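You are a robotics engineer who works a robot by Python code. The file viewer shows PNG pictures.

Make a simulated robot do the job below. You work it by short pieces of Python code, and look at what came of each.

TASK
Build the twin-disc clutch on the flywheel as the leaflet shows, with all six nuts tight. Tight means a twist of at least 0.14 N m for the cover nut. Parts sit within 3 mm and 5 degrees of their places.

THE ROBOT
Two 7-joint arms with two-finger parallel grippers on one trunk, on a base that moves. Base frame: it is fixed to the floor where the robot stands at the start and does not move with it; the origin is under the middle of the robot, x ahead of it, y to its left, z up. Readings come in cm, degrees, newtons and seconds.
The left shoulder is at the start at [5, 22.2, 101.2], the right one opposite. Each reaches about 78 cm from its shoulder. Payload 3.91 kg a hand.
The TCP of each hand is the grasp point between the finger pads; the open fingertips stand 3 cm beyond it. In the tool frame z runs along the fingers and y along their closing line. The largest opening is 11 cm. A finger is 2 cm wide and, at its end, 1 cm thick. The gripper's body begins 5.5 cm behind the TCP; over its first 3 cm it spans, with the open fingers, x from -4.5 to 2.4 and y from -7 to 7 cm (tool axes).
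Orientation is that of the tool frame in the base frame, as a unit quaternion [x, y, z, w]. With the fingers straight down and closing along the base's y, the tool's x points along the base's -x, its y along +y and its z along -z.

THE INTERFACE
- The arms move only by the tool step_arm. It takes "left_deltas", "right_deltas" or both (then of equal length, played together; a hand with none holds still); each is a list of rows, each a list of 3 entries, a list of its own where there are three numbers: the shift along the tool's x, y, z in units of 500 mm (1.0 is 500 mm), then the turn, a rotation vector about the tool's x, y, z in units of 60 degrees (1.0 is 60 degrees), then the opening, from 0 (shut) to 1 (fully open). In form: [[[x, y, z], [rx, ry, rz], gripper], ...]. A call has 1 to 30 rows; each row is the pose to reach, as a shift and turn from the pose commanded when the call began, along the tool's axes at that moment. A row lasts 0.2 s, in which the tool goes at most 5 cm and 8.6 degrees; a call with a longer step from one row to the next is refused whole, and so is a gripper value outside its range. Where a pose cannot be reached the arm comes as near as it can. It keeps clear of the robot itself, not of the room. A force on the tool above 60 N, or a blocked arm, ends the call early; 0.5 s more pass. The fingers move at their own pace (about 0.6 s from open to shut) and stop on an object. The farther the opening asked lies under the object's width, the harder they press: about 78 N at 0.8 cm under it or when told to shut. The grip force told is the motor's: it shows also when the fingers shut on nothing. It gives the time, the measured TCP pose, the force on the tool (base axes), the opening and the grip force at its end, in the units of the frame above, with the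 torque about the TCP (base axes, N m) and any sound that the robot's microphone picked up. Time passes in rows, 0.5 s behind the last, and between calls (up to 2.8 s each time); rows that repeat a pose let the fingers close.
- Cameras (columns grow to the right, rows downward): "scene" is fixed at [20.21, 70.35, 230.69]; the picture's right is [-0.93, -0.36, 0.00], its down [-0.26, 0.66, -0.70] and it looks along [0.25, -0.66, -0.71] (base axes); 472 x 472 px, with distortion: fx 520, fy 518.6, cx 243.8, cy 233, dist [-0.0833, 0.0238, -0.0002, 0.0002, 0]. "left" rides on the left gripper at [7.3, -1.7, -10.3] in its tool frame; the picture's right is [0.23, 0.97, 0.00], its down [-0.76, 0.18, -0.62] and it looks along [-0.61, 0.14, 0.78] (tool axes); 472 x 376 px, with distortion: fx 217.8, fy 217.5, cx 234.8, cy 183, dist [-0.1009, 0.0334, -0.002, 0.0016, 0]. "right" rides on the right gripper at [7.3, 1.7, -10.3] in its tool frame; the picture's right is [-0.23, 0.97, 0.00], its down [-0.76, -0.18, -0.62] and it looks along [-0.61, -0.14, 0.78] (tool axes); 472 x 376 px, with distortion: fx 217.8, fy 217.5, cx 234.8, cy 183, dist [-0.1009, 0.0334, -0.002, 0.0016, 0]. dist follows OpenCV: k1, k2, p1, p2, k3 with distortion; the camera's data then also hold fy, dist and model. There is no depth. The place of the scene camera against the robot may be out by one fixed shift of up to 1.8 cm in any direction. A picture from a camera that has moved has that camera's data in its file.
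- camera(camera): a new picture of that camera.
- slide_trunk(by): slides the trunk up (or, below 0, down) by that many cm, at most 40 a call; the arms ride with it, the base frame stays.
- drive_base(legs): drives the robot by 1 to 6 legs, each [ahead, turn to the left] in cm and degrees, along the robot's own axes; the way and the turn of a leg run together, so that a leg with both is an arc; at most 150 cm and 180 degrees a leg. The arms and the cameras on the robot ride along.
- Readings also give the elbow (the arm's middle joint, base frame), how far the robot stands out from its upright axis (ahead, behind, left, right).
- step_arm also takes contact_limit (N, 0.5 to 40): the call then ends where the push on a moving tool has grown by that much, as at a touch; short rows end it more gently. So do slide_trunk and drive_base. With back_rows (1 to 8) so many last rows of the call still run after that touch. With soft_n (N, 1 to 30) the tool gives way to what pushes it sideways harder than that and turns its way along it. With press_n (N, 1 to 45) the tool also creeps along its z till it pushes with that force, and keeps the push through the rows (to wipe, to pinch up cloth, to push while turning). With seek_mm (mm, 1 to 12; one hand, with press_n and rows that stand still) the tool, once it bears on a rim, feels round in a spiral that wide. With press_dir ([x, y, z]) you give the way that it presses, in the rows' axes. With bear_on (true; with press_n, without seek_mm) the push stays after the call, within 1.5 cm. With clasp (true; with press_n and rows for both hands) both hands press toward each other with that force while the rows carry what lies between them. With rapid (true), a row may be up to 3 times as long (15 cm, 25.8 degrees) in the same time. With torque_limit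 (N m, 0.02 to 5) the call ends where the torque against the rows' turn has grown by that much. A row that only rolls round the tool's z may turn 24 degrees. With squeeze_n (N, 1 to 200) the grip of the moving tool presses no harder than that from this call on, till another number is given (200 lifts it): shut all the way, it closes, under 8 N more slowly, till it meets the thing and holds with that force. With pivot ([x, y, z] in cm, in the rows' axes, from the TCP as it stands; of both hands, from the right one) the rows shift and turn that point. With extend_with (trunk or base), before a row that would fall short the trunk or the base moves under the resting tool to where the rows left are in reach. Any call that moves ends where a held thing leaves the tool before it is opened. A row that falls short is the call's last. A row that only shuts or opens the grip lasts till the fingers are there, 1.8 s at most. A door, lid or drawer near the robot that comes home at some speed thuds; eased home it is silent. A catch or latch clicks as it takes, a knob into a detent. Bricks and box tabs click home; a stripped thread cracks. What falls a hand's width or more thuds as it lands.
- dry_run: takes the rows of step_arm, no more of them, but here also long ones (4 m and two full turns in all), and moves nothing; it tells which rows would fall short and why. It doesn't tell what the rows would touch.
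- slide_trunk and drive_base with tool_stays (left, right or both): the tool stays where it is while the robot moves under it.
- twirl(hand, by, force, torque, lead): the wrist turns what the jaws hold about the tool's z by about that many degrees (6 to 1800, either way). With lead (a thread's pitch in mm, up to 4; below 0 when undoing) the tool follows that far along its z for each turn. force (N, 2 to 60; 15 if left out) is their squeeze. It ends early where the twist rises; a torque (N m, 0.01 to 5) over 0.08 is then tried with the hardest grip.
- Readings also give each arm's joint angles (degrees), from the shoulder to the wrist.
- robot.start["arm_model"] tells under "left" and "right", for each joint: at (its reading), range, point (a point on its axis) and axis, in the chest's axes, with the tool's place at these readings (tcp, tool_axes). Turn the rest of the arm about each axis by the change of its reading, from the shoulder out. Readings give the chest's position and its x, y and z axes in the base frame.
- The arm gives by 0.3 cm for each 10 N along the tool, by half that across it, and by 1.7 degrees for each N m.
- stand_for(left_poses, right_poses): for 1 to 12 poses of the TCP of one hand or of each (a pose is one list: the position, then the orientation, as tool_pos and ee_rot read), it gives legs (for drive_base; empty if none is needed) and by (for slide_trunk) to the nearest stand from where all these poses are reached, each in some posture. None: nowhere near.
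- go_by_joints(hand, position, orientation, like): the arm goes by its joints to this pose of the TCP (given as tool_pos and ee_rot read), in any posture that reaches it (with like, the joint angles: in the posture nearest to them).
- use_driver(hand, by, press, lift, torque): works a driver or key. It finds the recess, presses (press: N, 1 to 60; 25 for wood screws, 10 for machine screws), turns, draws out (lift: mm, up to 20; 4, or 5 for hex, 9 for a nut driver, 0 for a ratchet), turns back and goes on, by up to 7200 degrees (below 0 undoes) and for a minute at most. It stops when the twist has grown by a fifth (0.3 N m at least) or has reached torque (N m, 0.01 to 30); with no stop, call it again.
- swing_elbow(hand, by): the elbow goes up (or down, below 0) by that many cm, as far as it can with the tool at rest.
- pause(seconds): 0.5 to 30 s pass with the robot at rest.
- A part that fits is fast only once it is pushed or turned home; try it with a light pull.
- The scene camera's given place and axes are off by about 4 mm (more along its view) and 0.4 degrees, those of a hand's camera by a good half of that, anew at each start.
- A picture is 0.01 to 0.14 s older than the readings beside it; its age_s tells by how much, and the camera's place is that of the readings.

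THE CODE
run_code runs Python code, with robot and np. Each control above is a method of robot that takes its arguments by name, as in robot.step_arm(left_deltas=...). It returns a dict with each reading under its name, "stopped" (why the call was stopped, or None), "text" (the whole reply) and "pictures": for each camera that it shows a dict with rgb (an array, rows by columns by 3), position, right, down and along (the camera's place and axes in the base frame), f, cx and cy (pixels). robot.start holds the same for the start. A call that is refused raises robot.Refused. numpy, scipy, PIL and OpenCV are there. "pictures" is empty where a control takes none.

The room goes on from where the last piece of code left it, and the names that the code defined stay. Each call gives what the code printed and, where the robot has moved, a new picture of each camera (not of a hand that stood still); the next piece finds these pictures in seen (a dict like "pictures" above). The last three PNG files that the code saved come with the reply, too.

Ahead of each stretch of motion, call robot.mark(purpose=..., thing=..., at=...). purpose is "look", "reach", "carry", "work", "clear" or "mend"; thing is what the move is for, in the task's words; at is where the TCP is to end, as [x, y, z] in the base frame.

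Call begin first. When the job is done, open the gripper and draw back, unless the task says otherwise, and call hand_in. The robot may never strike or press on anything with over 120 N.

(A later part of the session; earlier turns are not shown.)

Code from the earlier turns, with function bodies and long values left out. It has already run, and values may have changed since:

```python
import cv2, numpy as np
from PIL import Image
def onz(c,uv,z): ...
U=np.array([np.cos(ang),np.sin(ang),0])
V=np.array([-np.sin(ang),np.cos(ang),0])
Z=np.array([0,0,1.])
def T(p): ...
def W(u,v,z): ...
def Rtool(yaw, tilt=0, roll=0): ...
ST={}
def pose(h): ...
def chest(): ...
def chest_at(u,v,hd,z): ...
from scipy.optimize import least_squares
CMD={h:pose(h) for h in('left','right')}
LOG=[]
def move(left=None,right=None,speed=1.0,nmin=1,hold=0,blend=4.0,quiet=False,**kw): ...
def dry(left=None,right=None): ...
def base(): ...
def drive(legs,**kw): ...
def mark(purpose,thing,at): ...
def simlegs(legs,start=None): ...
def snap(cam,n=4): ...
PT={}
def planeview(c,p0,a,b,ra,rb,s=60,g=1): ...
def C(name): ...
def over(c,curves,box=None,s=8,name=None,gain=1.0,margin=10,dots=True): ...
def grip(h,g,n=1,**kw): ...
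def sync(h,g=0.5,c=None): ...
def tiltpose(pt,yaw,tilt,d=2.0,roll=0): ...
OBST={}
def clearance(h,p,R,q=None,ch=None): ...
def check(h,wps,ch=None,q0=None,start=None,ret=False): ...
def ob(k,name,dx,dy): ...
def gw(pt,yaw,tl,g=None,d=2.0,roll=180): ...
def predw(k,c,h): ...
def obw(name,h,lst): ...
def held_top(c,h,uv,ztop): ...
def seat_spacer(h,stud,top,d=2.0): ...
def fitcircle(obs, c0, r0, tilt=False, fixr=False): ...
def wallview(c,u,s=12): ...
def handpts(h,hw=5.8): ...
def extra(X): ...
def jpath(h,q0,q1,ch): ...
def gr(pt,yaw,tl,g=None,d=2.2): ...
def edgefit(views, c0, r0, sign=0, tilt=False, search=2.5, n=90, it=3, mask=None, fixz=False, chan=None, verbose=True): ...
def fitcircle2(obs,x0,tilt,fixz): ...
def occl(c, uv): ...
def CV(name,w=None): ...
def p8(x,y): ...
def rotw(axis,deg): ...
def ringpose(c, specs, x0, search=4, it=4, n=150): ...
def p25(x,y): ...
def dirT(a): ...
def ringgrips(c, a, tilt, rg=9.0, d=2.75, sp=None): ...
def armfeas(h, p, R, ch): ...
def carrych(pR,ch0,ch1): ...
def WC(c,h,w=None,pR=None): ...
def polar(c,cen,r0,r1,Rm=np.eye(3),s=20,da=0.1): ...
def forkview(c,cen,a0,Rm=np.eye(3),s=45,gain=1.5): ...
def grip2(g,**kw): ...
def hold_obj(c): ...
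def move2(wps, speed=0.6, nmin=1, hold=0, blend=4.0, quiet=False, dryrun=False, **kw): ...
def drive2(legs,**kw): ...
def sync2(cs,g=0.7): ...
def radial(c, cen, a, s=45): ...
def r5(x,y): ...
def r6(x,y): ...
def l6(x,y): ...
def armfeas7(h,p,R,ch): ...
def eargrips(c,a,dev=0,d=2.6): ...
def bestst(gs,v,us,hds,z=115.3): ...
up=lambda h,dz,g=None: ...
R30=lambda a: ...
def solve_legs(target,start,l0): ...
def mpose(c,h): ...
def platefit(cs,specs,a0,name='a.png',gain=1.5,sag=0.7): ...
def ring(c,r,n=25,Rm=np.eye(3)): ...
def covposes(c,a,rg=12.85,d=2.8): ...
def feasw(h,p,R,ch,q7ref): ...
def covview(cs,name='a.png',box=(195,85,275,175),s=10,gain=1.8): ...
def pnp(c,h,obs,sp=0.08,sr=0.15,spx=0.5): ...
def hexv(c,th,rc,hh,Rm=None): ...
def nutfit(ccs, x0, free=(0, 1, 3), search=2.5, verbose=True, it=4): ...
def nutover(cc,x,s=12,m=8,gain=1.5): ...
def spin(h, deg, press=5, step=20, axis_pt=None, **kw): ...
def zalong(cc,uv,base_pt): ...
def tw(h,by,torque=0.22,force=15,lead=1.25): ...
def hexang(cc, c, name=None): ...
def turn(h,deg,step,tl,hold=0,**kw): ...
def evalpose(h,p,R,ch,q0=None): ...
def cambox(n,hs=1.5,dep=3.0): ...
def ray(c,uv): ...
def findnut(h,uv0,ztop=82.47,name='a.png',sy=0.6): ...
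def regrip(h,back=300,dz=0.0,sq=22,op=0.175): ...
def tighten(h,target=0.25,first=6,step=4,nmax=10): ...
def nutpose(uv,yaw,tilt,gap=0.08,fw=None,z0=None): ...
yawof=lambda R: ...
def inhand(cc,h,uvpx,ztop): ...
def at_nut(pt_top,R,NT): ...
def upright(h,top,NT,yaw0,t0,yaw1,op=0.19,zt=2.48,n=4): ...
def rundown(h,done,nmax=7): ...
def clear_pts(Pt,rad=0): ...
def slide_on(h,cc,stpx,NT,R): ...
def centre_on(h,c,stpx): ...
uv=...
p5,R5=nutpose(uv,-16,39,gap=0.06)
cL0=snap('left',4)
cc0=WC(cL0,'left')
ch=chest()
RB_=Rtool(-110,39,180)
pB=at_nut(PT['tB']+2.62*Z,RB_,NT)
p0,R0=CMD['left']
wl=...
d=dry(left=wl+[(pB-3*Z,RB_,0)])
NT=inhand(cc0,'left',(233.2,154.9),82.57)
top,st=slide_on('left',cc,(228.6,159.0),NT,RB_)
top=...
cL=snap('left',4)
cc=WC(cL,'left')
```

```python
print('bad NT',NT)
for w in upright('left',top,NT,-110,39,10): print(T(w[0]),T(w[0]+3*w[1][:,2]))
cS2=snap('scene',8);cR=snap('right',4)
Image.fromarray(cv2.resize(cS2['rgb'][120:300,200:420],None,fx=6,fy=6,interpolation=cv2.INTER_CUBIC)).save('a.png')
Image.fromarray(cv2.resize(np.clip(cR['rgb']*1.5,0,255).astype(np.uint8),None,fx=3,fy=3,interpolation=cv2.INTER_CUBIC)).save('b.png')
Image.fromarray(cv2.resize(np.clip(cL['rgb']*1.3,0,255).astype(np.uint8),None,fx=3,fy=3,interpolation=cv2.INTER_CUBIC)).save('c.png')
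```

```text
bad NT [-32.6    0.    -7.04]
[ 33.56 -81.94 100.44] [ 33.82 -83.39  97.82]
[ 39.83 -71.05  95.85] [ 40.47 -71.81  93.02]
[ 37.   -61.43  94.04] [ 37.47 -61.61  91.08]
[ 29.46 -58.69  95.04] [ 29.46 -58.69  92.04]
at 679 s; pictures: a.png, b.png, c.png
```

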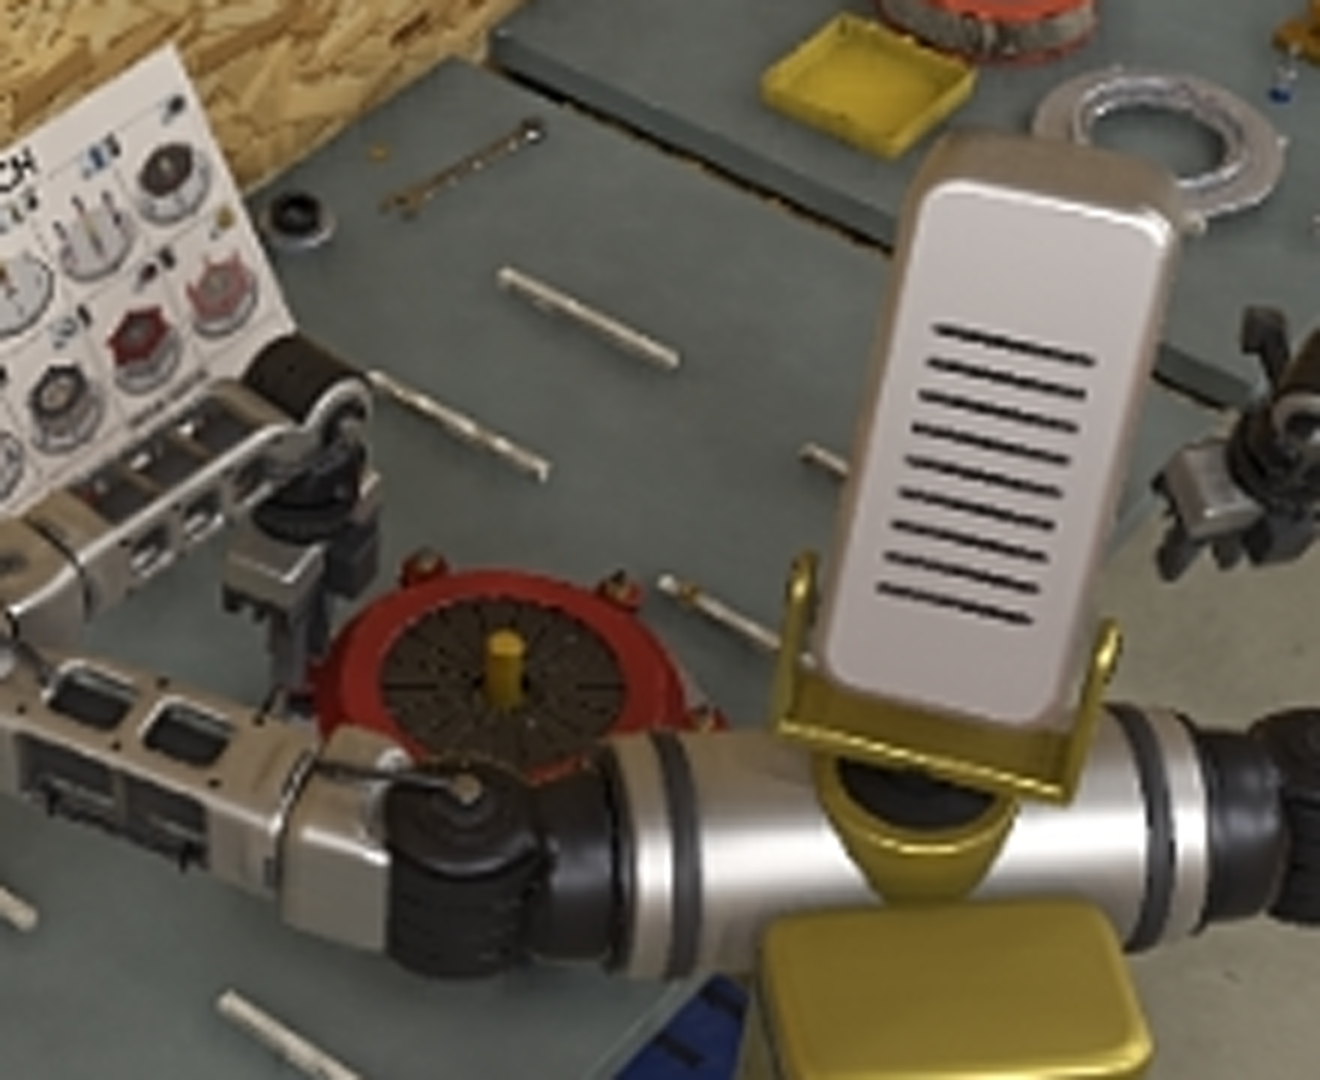

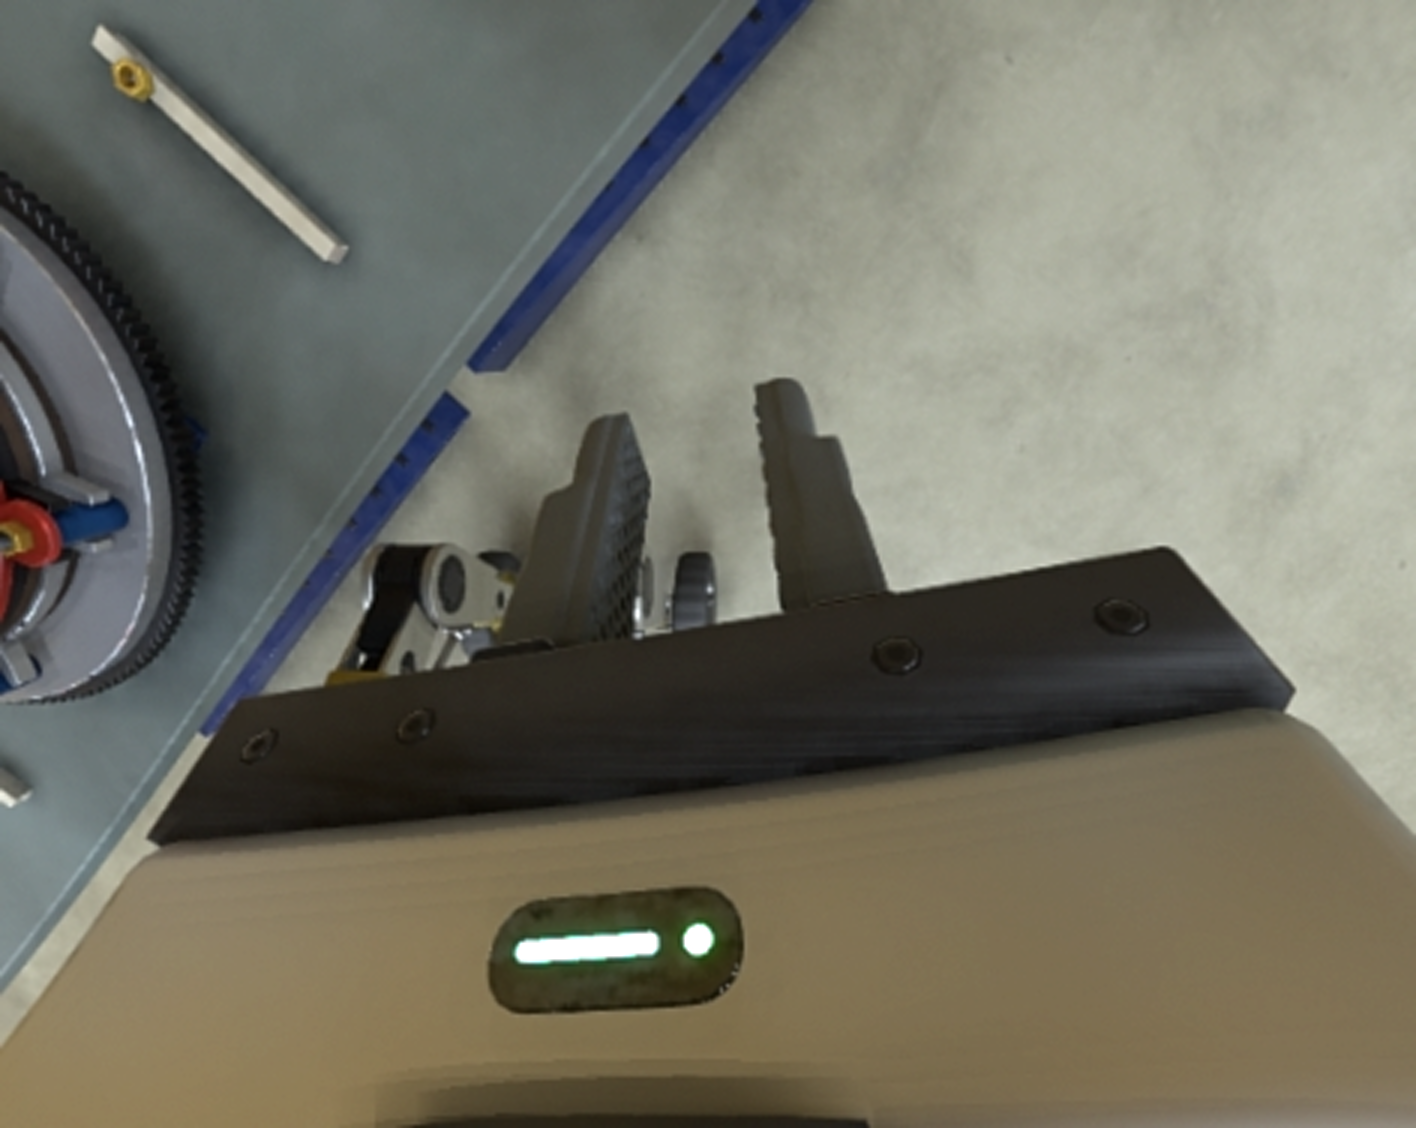

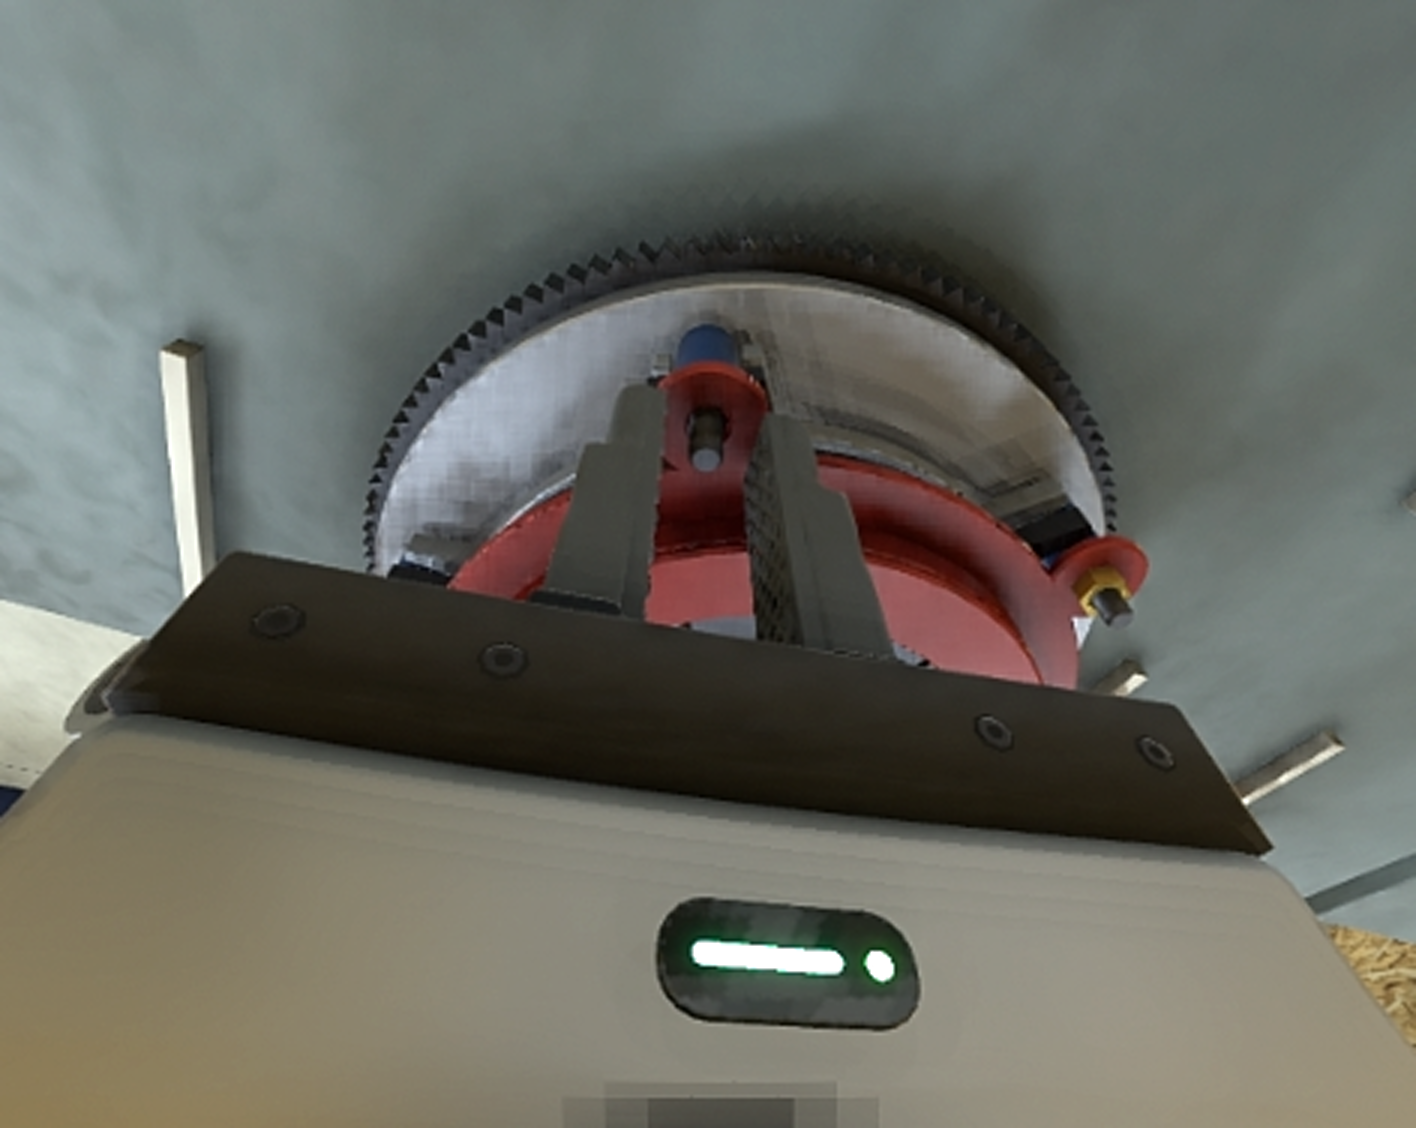

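```python
ccR=WC(cR,'right',pR=mpose(cR,'right'))
print([T(onz(ccR,(43.3,25.5),z)) for z in(82.6,83.0,83.55)],[T(onz(ccR,q,82.92)) for q in((32,11),(111,83))])
S_=dict(C('S6'));print([T(onz(S_,(200+682/6-0.5,120+591/6-0.5),z)) for z in(82.6,83.5)])
g=T(onz(ccR,(43.3,25.5),83.55))[:2]
sync('left',0.7,cL);p0,R0=CMD['left'];Rn=Rtool(-30,0,180)
wl=[(p0+3.5*Z,R0,None),(W(31,-76,99),Rtool(-10,0,180),0.28),(W(*g,97),Rn,None),(W(*g,90),Rn,0.28)]
d=dry(left=wl+[(W(*g,85.9),Rn,0.28)]);check('left',wl+[(W(*g,85.9),Rn,0.28)])
if 'every row' in d['text']:
    mark('mend','fifth nut',W(*g,86))
    r=move(left=wl,blend=3.0)
    uv,th,cc=findnut('left',g,83.55)
    over(cc,[],(195,85,275,165),11,'b.png',1.5)
```

```text
[array([ 19.76, -87.29,  82.6 ]), array([ 19.37, -87.43,  83.  ]), array([ 18.84, -87.63,  83.55])] [array([ 21.43, -87.86,  82.92]), array([  7.41, -87.96,  82.92])]
[array([ 19.86, -88.38,  82.6 ]), array([ 19.39, -87.56,  83.5 ])]
13 rows; every row is in reach
 end q [ 82.   2. -92.  55. -95.  84.  69.] elb [ 22. -59. 108.] err 0.00 margin 18 {'fly': 0.0, 'tD': 2.1, 'tool': 5.3, 'drum': 5.3}
t=681.4 stopped=None
 left: T[ 18.66 -87.52  89.84] F[0.3, -0.1, 0.0] Tq[-0.04, -0.03, -0.01] w3.02 gf0.2 q[86.0, 2.5, -90.6, 57.3, -93.1, 87.3, 70.2] elb[ 21.44 -58.95 110.29] err[-0.13  0.16 -0.16] [ 0.01 -0.26 -0.23]
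 left joints allow a turn about the tool's z of: [240.0, -100.0]
 stops so far: 1
 chest [-17.72 -49.29 112.49]
c [ 18.83 -87.66  83.55] r 0.44 lean [ 0. -0.] med 0.013 [90]
corner angle (np.float64(8.65132411419543), np.float64(23.447785562802473))
at 681 s; pictures: scene, left, a.png, b.png
```

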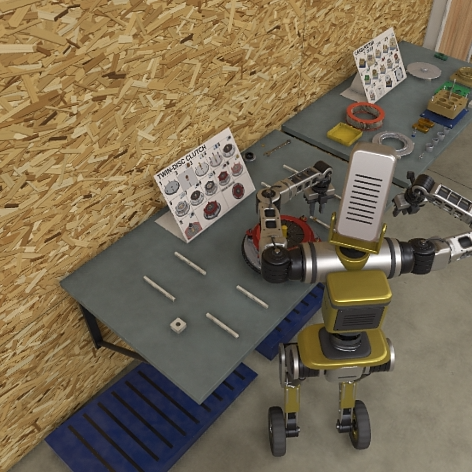

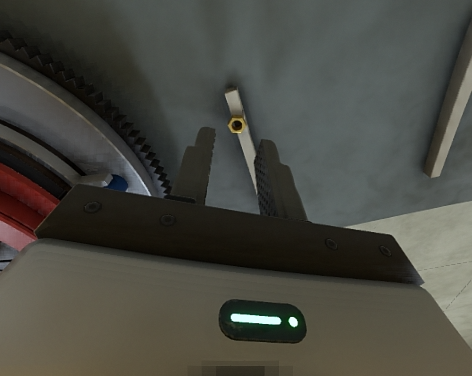

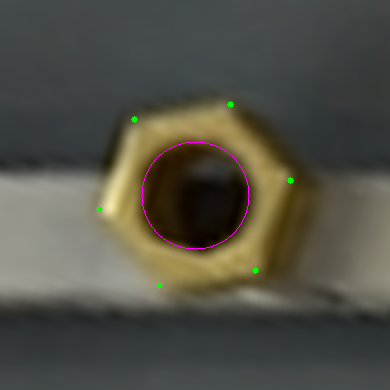

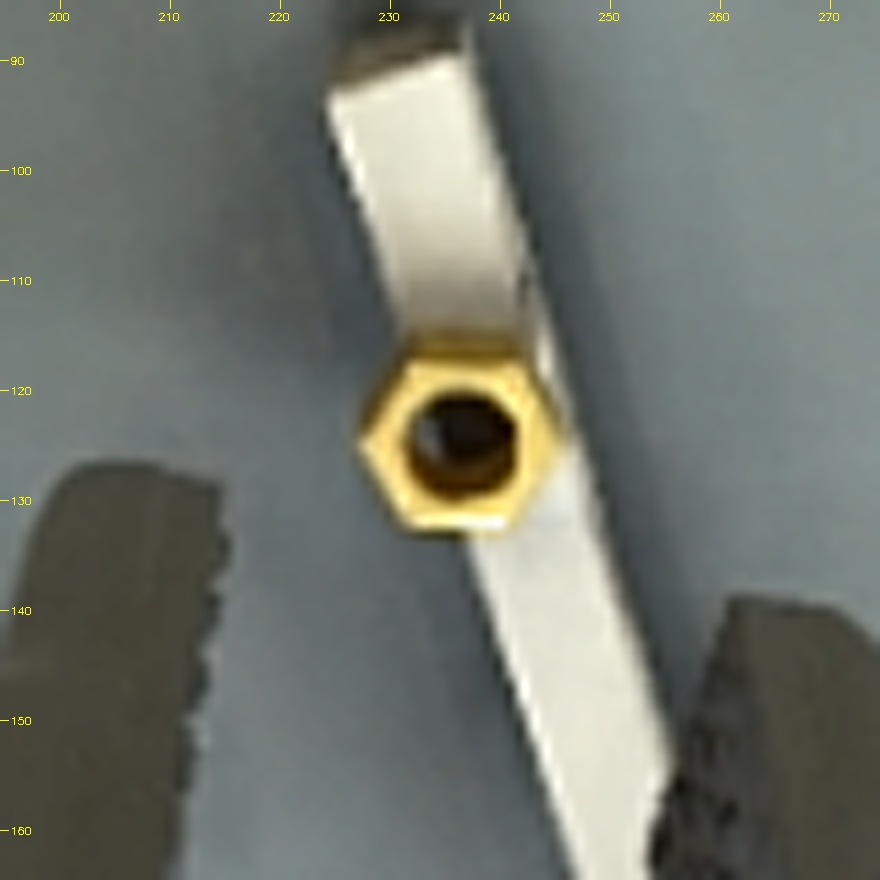

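```python
Rn=Rtool(th,0,180);pn=W(uv[0],uv[1]-0.08,86.05)
r=move(left=[(pn+1.6*Z,Rn,0.25)],quiet=True)
r=move(left=[(pn,Rn,0.25)],contact_limit=2.5,nmin=3)
r=grip('left',0,squeeze_n=40)
if 1.0<ST['left_width']<1.5:
    RB_=Rtool(60,0,180);pB=PT['tB']*[1,1,0]
    mark('carry','fifth nut',pB+95*Z)
    wl=[(pn+12*Z,Rn,0),(W(30,-74,99.5),Rtool(35,0,180),0),(pB+99.5*Z,RB_,0),(pB+98.8*Z,RB_,0)]
    d=dry(left=wl);check('left',wl)
    if 'every row' in d['text']:
        r=move(left=wl,blend=3.0)
        cL=snap('left',5);sync('left',0.5,cL);cc=WC(cL,'left')
        over(cc,[ring(PT['tB'],0.38),ring(CMD['left'][0]-2.5*Z,0.4)],(205,110,265,170),14,'a.png',1.6)
```

```text
t=684.2 stopped=None
 left: T[ 18.81 -87.97  85.99] F[0.2, -0.2, 0.4] Tq[0.04, 0.0, 0.02] w2.77 gf0.0 q[82.1, 1.2, -91.8, 54.4, -95.7, 83.7, 107.7] elb[ 21.18 -59.13 108.17] err[-0.09 -0.21 -0.06] [-0.25 -0.21 -0.17]
 left joints allow a turn about the tool's z of: [280.0, -60.0]
 stops so far: 1
 chest [-17.72 -49.28 112.49]
t=685.2 stopped=None
 left: T[ 18.77 -88.    86.08] F[0.6, -3.8, 0.0] Tq[-0.03, 0.02, -0.52] w1.25 gf39.6 q[82.1, 1.1, -91.8, 54.2, -95.7, 83.5, 106.7] elb[ 21.18 -59.13 108.17] err[-0.14 -0.22  0.03] [-0.37 -0.31 -0.98]
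 left_mean force: [0.28, -1.53, 0.03]
 right_mean force: [-0.05, -0.01, -0.21]
 left joints allow a turn about the tool's z of: [280.0, -60.0]
 stops so far: 1
 chest [-17.7  -49.3  112.49]
12 rows; every row is in reach
 end q [ 93.  63. -84. 113. -85.  98. 156.] elb [ 31. -30. 114.] err 0.00 margin 16 {'fly': 3.1, 'tD': 3.9, 'drum': 6.8, 'tool': 7.2}
t=688.0 stopped=None
 left: T[ 29.18 -58.95  98.72] F[-0.2, 0.7, -0.5] Tq[-0.03, -0.03, 0.02] w1.2 gf35.8 q[93.8, 62.8, -84.3, 113.2, -84.8, 97.4, 156.3] elb[ 30.46 -30.12 113.58] err[-0.33 -0.13 -0.08] [-0.08  0.21 -0.09]
 left joints allow a turn about the tool's z of: [320.0, -10.0]
 stops so far: 1
 chest [-17.73 -49.29 112.52]
at 688 s; pictures: scene, left, a.png
```

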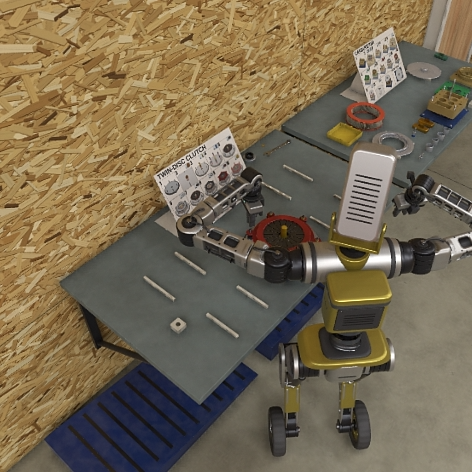

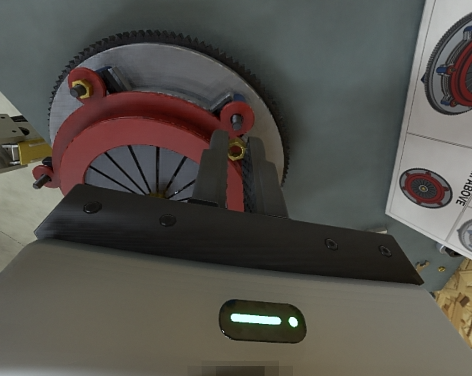

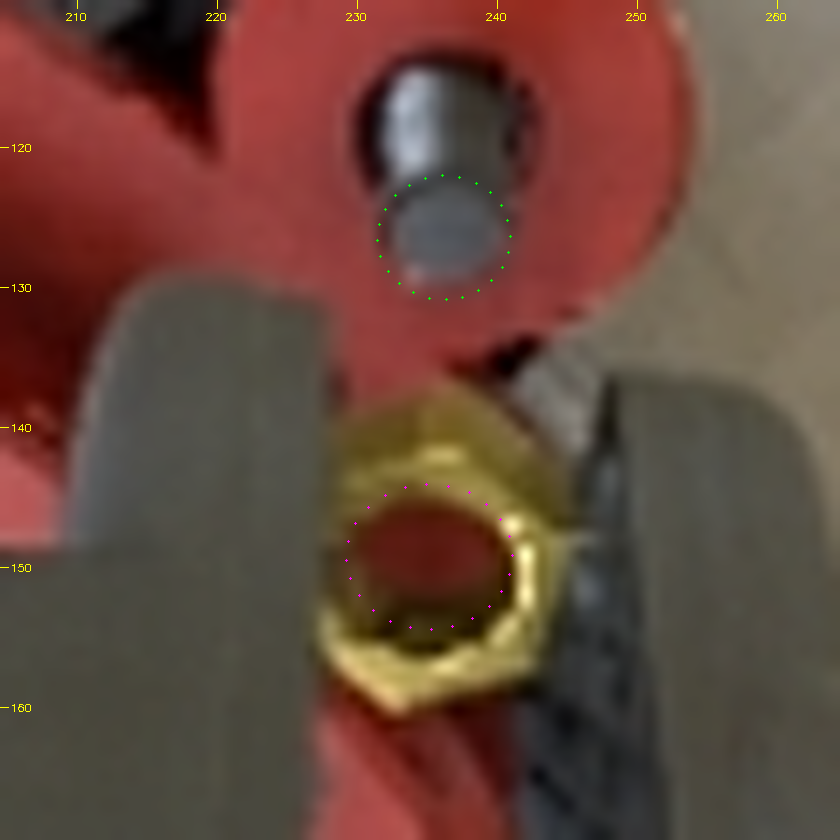

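```python
st=onz(cc,(236.2,126.0),92.78);nu=onz(cc,(235.0,150.7),CMD['left'][0][2]-2.38)
dxy=(st-nu)*[1,1,0];print(T(st),T(nu),CMD['left'][1].T@(nu-CMD['left'][0]));assert np.linalg.norm(dxy)<0.6
p1=CMD['left'][0]+dxy;p1[2]=96.4
r=move(left=[(p1,RB_,0),(p1-1.6*Z,RB_,0)],contact_limit=3,nmin=7,blend=0.3)
mark('work','fifth nut',pB+94.5*Z)
r=spin('left',300,5,step=23.1)
if pose('left')[0][2]<95.05:
    r=rundown('left',300)
cL=snap('left',4);cc=WC(cL,'left')
over(cc,[ring(PT['tB'],0.38)],(205,120,265,175),14,'a.png',2.2);
```

```text
[ 29.47 -58.66  92.78] [ 29.32 -58.81  96.4 ] [-0.03 -0.    2.38]
t=690.6 stopped=stopped in row 7 (left hand): the force on the tool changed by as much as was asked; the commanded pose now lies on the row's line, as far along as the tool got
 left: T[ 29.56 -58.75  94.78] F[-2.1, -0.9, -0.2] Tq[-0.01, 0.04, 0.0] w1.2 gf35.9 q[89.0, 63.7, -86.4, 114.0, -89.1, 92.5, 155.6] elb[ 30.5  -29.69 112.36] err[0. 0. 0.] [0. 0. 0.]
 left joints allow a turn about the tool's z of: [320.0, -10.0]
 stops so far: 1
 stopped in row 7 (left hand): the force on the tool changed by as much as was asked; the commanded pose now lies on the row's line, as far along as the tool got
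 chest [-17.75 -49.3  112.51]
t=694.5 stopped=None
 left: T[ 29.43 -58.67  94.71] F[-3.0, -0.8, 4.2] Tq[0.0, 0.15, -0.01] w1.2 gf36.2 q[81.6, 63.4, -77.8, 114.2, -91.6, 95.5, -143.9] elb[ 30.37 -30.02 110.7 ] err[0. 0. 0.] [0. 0. 0.]
 left joints allow a turn about the tool's z of: [20.0, -310.0]
 stops so far: 1
 chest [-17.77 -49.29 112.52]
regrip w 1.22 gf 23.6 Tq [0.03, 0.02, 0.02] F [-2.5, -1.5, -0.3] T [ 29.43 -58.71  94.53] J7 155.9 None
turned 300.2 Tq [-0.07, 0.05, 0.0] F [-4.1, -1.4, 0.6] w 1.22 T [ 29.38 -58.64  94.46] J7 -144.3 None
regrip w 1.26 gf 16.2 Tq [0.01, -0.02, 0.0] F [-0.6, 1.0, 0.1] T [ 29.42 -58.61  94.48] J7 155.8 None
turned 300.3 Tq [0.04, 0.1, 0.01] F [-1.3, 1.9, 0.3] w 1.26 T [ 29.44 -58.69  94.36] J7 -144.5 None
regrip w 1.26 gf 15.5 Tq [0.03, 0.07, -0.01] F [-1.2, 0.3, 0.0] T [ 29.33 -58.75  94.51] J7 155.9 None
turned 300.6 Tq [0.01, 0.07, 0.0] F [-3.5, 0.9, 0.4] w 1.26 T [ 29.34 -58.62  94.38] J7 -144.7 None
regrip w 1.26 gf 15.3 Tq [0.0, 0.02, 0.02] F [-0.1, 0.3, -0.3] T [ 29.44 -58.67  94.4 ] J7 155.8 None
turned 255.4 Tq [0.05, 0.03, -0.06] F [0.2, -1.7, 1.9] w 1.27 T [ 29.35 -58.65  94.45] J7 -99.6 stopped in row 16 (left hand): the torque grew by the amount asked; the commanded pose is now the measured one
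at 725 s; pictures: scene, left, a.png
```

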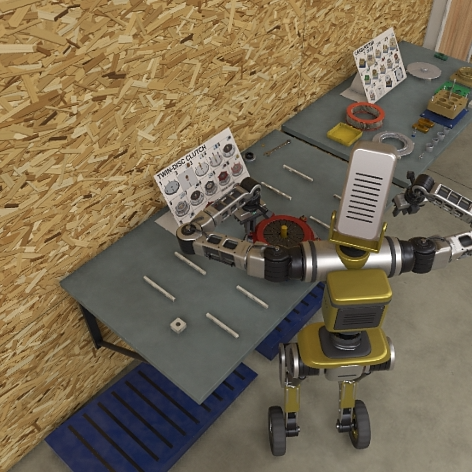

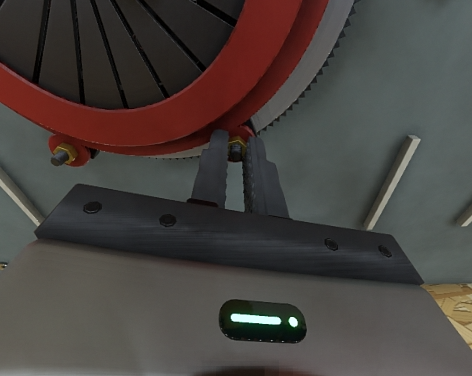

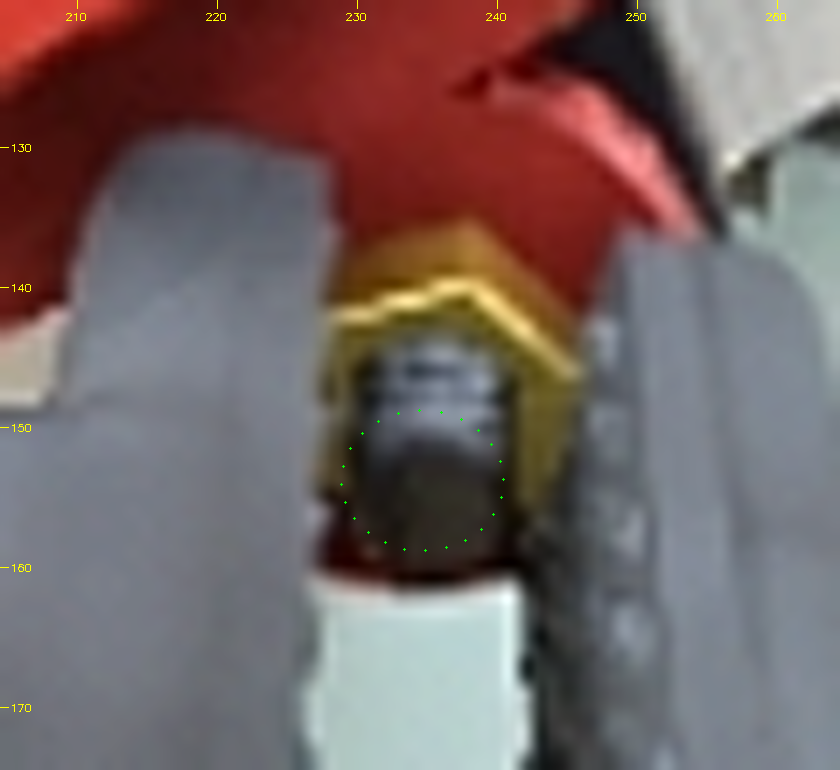

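```python
r=grip('left',0,squeeze_n=200)
r=tighten('left',first=7)
if r['left_torque'][2]>=0.25:
    mark('clear','fifth nut',CMD['left'][0])
    r=grip('left',0.19);CMD['left']=(pose('left')[0],CMD['left'][1])
for t_ in LOG:
    if 'heard' in t_: print(t_.split('\n')[0],[l for l in t_.split('\n') if 'heard' in l])
print(yawof(CMD['left'][1]),base(),T(chest()[0]))
c=C('R5')
ims=[planeview(c,W(65.8,-102.5,z),U,-V,(-5,5),(-5,5),60,1) for z in(82.0,84.6)]
Image.fromarray(np.hstack(ims)).save('a.png')
Image.fromarray(planeview(c,W(60,-110,82.2),U,-V,(-20,15),(-25,20),24,5)).save('b.png')
```

```text
t=725.6 stopped=None
 left: T[ 29.34 -58.65  94.45] F[0.0, -3.6, 0.5] Tq[0.05, 0.03, -0.13] w1.17 gf74.6 q[77.8, 63.2, -74.4, 114.3, -93.3, 96.1, -99.8] elb[ 30.47 -30.1  110.22] err[-0.07  0.05 -0.26] [-0.07 -0.22 -0.22]
 left_mean force: [0.65, -2.24, 0.39]
 right_mean force: [-0.08, 0.07, -0.13]
 left joints allow a turn about the tool's z of: [70.0, -270.0]
 stops so far: 1
 chest [-17.83 -49.28 113.05]
turned 5.9 Tq [-0.1, 0.19, 0.35] F [0.4, -2.3, -0.2] w 1.16 T [ 29.34 -58.65  94.45] J7 -105.7 None
t=727.4 stopped=None
 left: T[ 29.35 -58.61  94.43] F[-1.0, 0.4, 0.3] Tq[-0.02, 0.0, -0.01] w2.07 gf0.1 q[77.7, 63.1, -74.4, 114.2, -93.2, 96.2, -106.7] elb[ 30.29 -29.91 110.36] err[-0.05  0.08 -0.28] [0.01 0.02 0.  ]
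 left_mean force: [-0.04, -1.67, -0.45]
 right_mean force: [0.03, -0.32, -0.32]
 left joints allow a turn about the tool's z of: [60.0, -280.0]
 stops so far: 1
 chest [-17.84 -49.25 113.05]
t: 39.0 ['heard: snap']
t: 674.5 ['heard: thud']
157.7225482459844 (array([-18. , -49.3]), np.float64(-45.50837002201162)) [-17.84 -49.25 113.05]
at 727 s; pictures: scene, left, a.png, b.png
```

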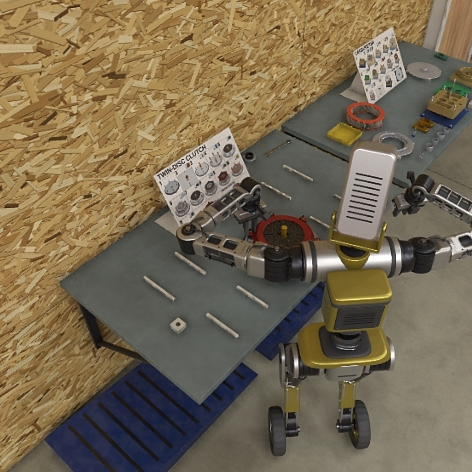

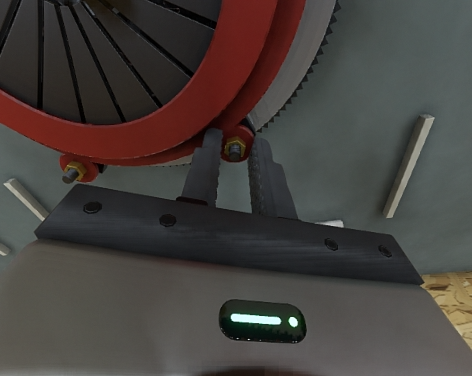

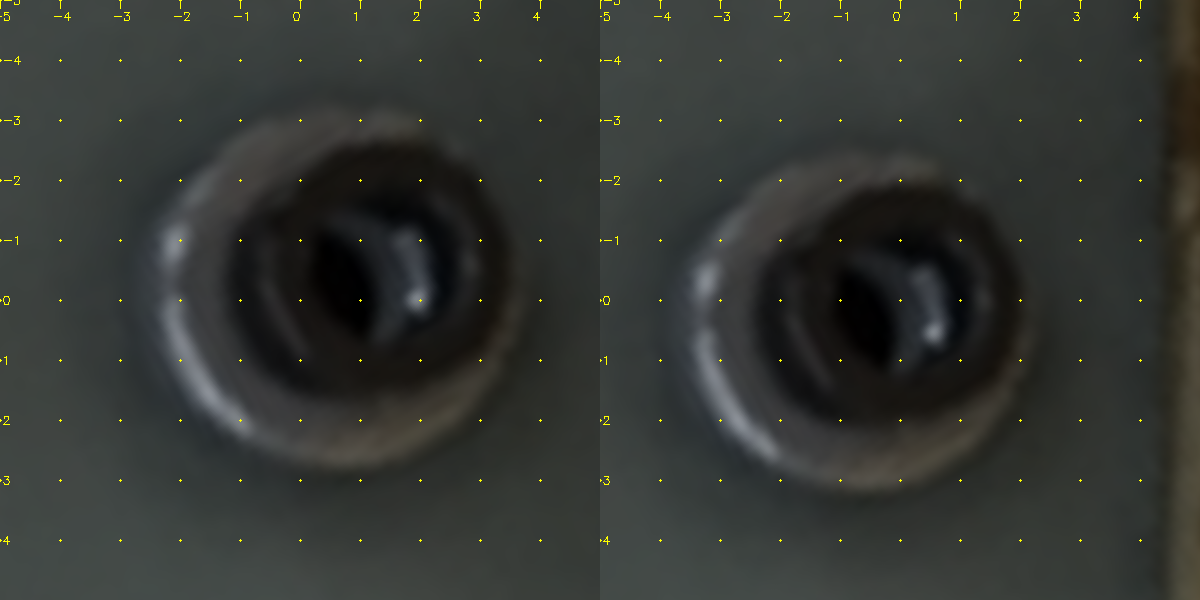

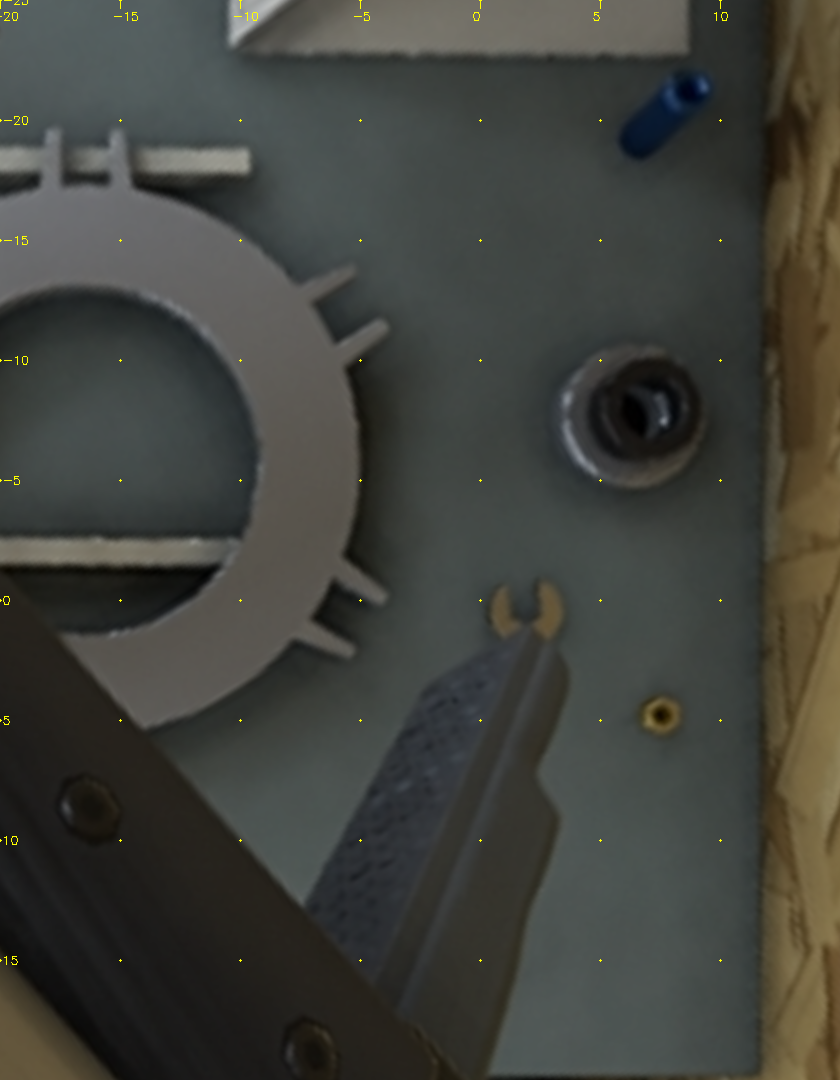

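```python
OBST['fly']=(18.5,-64.95,14.2,91.5);OBST['fly2']=(18.5,-64.95,16,87);OBST['bear']=(65.8,-102.5,2.9,84.7)
zc=T(chest()[0])[2];b0=base();ch0=chest();print(T(pose('right')[0]),zc)
for st_ in[(-18.3,-92,46),(-18.3,-95,46),(-18.3,-98,46),(-18.3,-95,40),(-19.2,-95,50)]:
    ch=chest_at(*st_,zc);o_=[]
    for yaw,tl in((-20,36),(-28,36),(-10,34)): o_.append(round(armfeas('right',*nutpose(T(PT['n6']),yaw,tl),ch)))
    o_.append(round(armfeas('right',*tiltpose(W(65.8,-102.5,84),0,30,2.0,180),ch)))
    o_.append(round(armfeas('right',*nutpose(T(PT['tF']),0,0,z0=91.5),ch)))
    o_.append([round(armfeas('right',*nutpose(T(PT['tF']),y,36,z0=91.8),ch)) for y in(30,60,90,120,150)])
    o_.append(round(armfeas('right',W(18.5,-65,96),Rtool(0,0,180),ch)))
    print(st_,o_)
tgt=np.array([-18.4,-95,46.])
def f(x):
    e=simlegs([[x[0],x[1]],[x[2],x[3]],[x[4],x[5]]],b0);return np.r_[e[-1,0]-tgt[0],e[-1,1]-tgt[1],(e[-1,2]-tgt[2])*0.5,0.05*(x-[-8,130,-52,0,10,-40])]
lg=least_squares(f,[-8,130,-52,0,10,-40.]).x.reshape(3,2);pth=simlegs(lg,b0);print(lg);print(pth[::4].round(1))
Lp=(ch0[0]*[1,1,0]+ch0[1]@np.array([36,34,0])+104*Z,CMD['left'][1])
wl=[(CMD['left'][0]+5*Z,CMD['left'][1],None),(*Lp,0.25)]
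d=dry(left=wl);ql=check('left',wl)
mc={}
for e in pth:
    ch=chest_at(*e,zc)
    for h,pR,q in(('left',Lp,ql),('right',CMD['right'],np.array(ST['right_joint angles']))):
        p,R=carrych(pR,ch0,ch);cl=clearance(h,p,R,q,ch);c2=clear_pts(T((p+3*R[:,2])[None]),2.0)
        for k in cl: mc[h,k]=min(mc.get((h,k),99),cl[k],c2[k])
print(sorted([(round(v,1),k) for k,v in mc.items()])[:6])
```

```text
[-12.24 -95.59 101.61] 113.05
(-18.3, -92, 46) [10, 5, 7, 23, 26, [21, 29, 27, 35, 46], 47]
(-18.3, -95, 46) [13, 7, 11, 22, 21, [17, 30, 34, 42, 40], 41]
(-18.3, -98, 46) [14, 7, 14, 19, 15, [13, 26, 36, 40, 34], 35]
(-18.3, -95, 40) [1, -6, 0, 7, 12, [11, 23, 33, 37, 31], 32]
(-19.2, -95, 50) [11, 5, 9, 22, 27, [23, 33, 31, 39, 47], 48]
[[ -3.71 133.63]
 [-54.1    0.24]
 [ 10.48 -42.34]]
[[ -18.1  -49.2  -38.8]
 [ -18.8  -48.9  -12.1]
 [ -19.5  -48.9   14.6]
 [ -20.2  -49.2   41.4]
 [ -20.6  -49.8   68.1]
 [ -20.8  -53.1   88.1]
 [ -21.2  -63.9   88.2]
 [ -21.5  -74.7   88.2]
 [ -21.8  -85.5   88.3]
 [ -22.2  -96.3   88.3]
 [ -22.4 -103.9   86.2]
 [ -22.1 -101.8   77.8]
 [ -21.5  -99.8   69.3]
 [ -20.6  -97.9   60.8]
 [ -19.4  -96.2   52.4]]
5 rows; every row is in reach
 end q [  87.   76.  -67.  116.  -81.  109. -115.] elb [ 28. -24. 113.] err 0.00 margin 6 {'tool': 8.5, 'drum': 9.6, 'tB': 9.8, 'fly': 11.1}
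[(np.float64(3.7), ('right', 'tool')), (np.float64(4.0), ('right', 'drum')), (np.float64(4.2), ('right', 'tF')), (np.float64(4.3), ('right', 'tD')), (np.float64(4.7), ('right', 'tB')), (np.float64(4.8), ('right', 'tE'))]
at 727 s; pictures: scene
```

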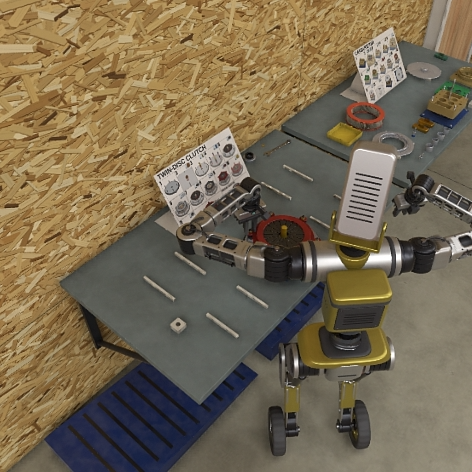

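```python
def f(x):
    e=simlegs([[-8.5,x[0]],[x[1],x[2]],[x[3],x[4]]],b0);return np.r_[e[-1,0]-tgt[0],e[-1,1]-tgt[1],(e[-1,2]-tgt[2])*0.5,0.05*(x-[132,-54,0,12,-41]),0.3*x[2]]
x=least_squares(f,[132,-54,0,12,-41.]).x;lg=[[-8.5,x[0]],[x[1],x[2]],[x[3],x[4]]];pth=simlegs(lg,b0);print(np.round(lg,1));print(pth[3::4].round(1))
wl=[(CMD['left'][0]+5*Z,CMD['left'][1],None),(Lp[0]-1.5*Z,Lp[1],0.25)]
r=move(left=wl)
mark('reach','sixth nut',nutpose(T(PT['n6']),-20,36)[0])
if not r['stopped']:
    r=drive(lg)
```

```text
[[ -8.5 136.3]
 [-55.7  -0. ]
 [ 13.8 -44.7]]
[[ -19.4  -48.4  -18.3]
 [ -21.1  -48.3    9. ]
 [ -22.7  -48.9   36.3]
 [ -23.8  -50.2   63.5]
 [ -24.1  -51.9   90.8]
 [ -24.   -63.    90.8]
 [ -23.8  -74.1   90.8]
 [ -23.7  -85.2   90.8]
 [ -23.5  -96.4   90.8]
 [ -23.4 -107.5   90.8]
 [ -23.2 -104.8   81.8]
 [ -22.6 -102.1   72.9]
 [ -21.6  -99.5   63.9]
 [ -20.2  -97.1   55. ]
 [ -18.4  -95.    46. ]]
t=728.9 stopped=None
 left: T[ 31.83 -51.27 102.47] F[0.2, -0.2, 0.8] Tq[0.01, 0.02, -0.01] w2.68 gf0.1 q[84.4, 75.9, -66.4, 116.3, -83.0, 106.4, -115.8] elb[ 28.41 -23.71 113.03] err[ 0.13 -0.21 -0.03] [-0.1   0.06 -0.14]
 left joints allow a turn about the tool's z of: [50.0, -280.0]
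 stops so far: 1
 chest [-17.84 -49.25 113.05]
t=739.8 stopped=None
 left: T[-17.6  -45.47 102.49] F[0.0, -0.2, -0.3] Tq[-0.04, 0.01, -0.02] w2.68 gf0.2 q[84.3, 75.7, -66.3, 116.1, -83.0, 106.6, -115.7] elb[-44.83 -50.19 112.96] err[0. 0. 0.] [0. 0. 0.]
 right: T[ 28.36 -87.59 101.52] F[-0.2, 0.4, -0.6] Tq[-0.01, 0.0, -0.01] w2.74 gf0.0 q[81.0, 80.4, -65.6, 133.2, -95.0, 85.8, 41.6] elb[  27.75 -121.85  112.88] err[0. 0. 0.] [0. 0. 0.]
 stops so far: 1
 chest [-17.66 -95.06 112.97]
base (array([-17.66, -95.04]), np.float64(46.59162997798838))
at 740 s; pictures: scene, right, left
```

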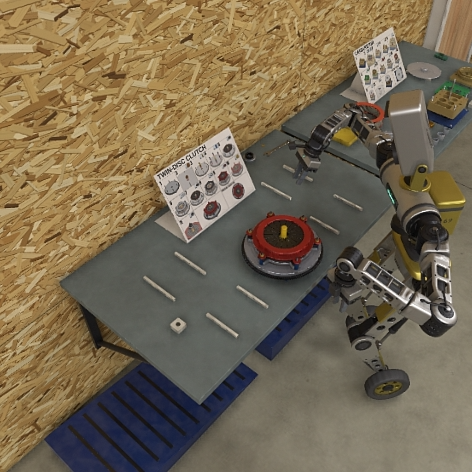

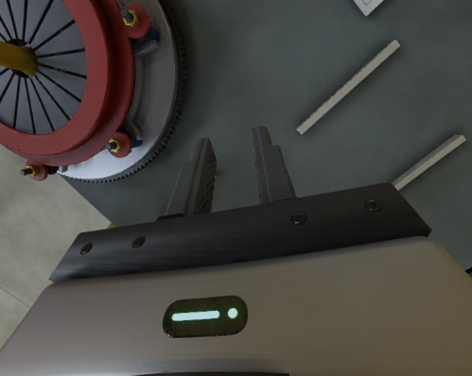

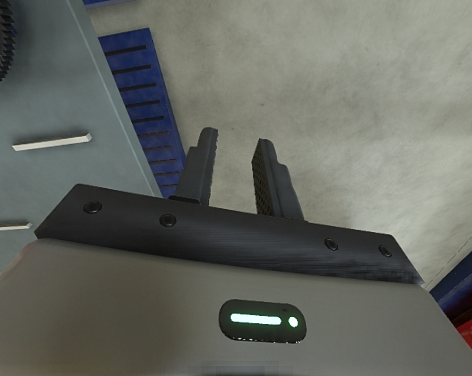

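```python
cR=snap('right',3);sync('right',0.6,cR)
OBST['span']=(61.5,-112,2,82.5)
p6,R6=nutpose(T(PT['n6']),-22,36)
wr=[(W(55,-108,95),Rtool(0,32,180),0.25),(p6+3.5*Z,R6,0.25)]
d=dry(right=wr+[(p6,R6,0.25)]);check('right',wr+[(p6,R6,0.25)])
if 'every row' in d['text']:
    mark('reach','sixth nut',p6)
    r=move(right=wr,blend=6)
    uv,th,cc=findnut('right',T(PT['n6'])[:2],82.55)
```

```text
14 rows; every row is in reach
 end q [  64.   71.  -80.   45. -116.   50.   57.] elb [  29. -118.  108.] err 0.00 margin 12 {'bear': 3.2, 'span': 4.2, 'table': 4.8, 'wall': 5.6}
t=743.3 stopped=None
 right: T[  66.34 -114.43   88.7 ] F[0.1, -0.9, 0.0] Tq[0.01, -0.01, 0.01] w2.74 gf0.1 q[69.5, 73.6, -80.4, 49.1, -117.4, 54.8, 55.9] elb[  29.09 -118.63  109.51] err[-0.07 -0.05  0.18] [-0.01  0.1  -0.05]
 right joints allow a turn about the tool's z of: [120.0, -230.0]
 stops so far: 1
 chest [-17.65 -95.03 112.95]
c [  67.66 -114.7    82.55] r 0.39 lean [-0. -0.] med 0.021 [90]
corner angle (np.float64(36.28572839524816), np.float64(9.842858221913435))
at 743 s; pictures: scene, right, a.png
```

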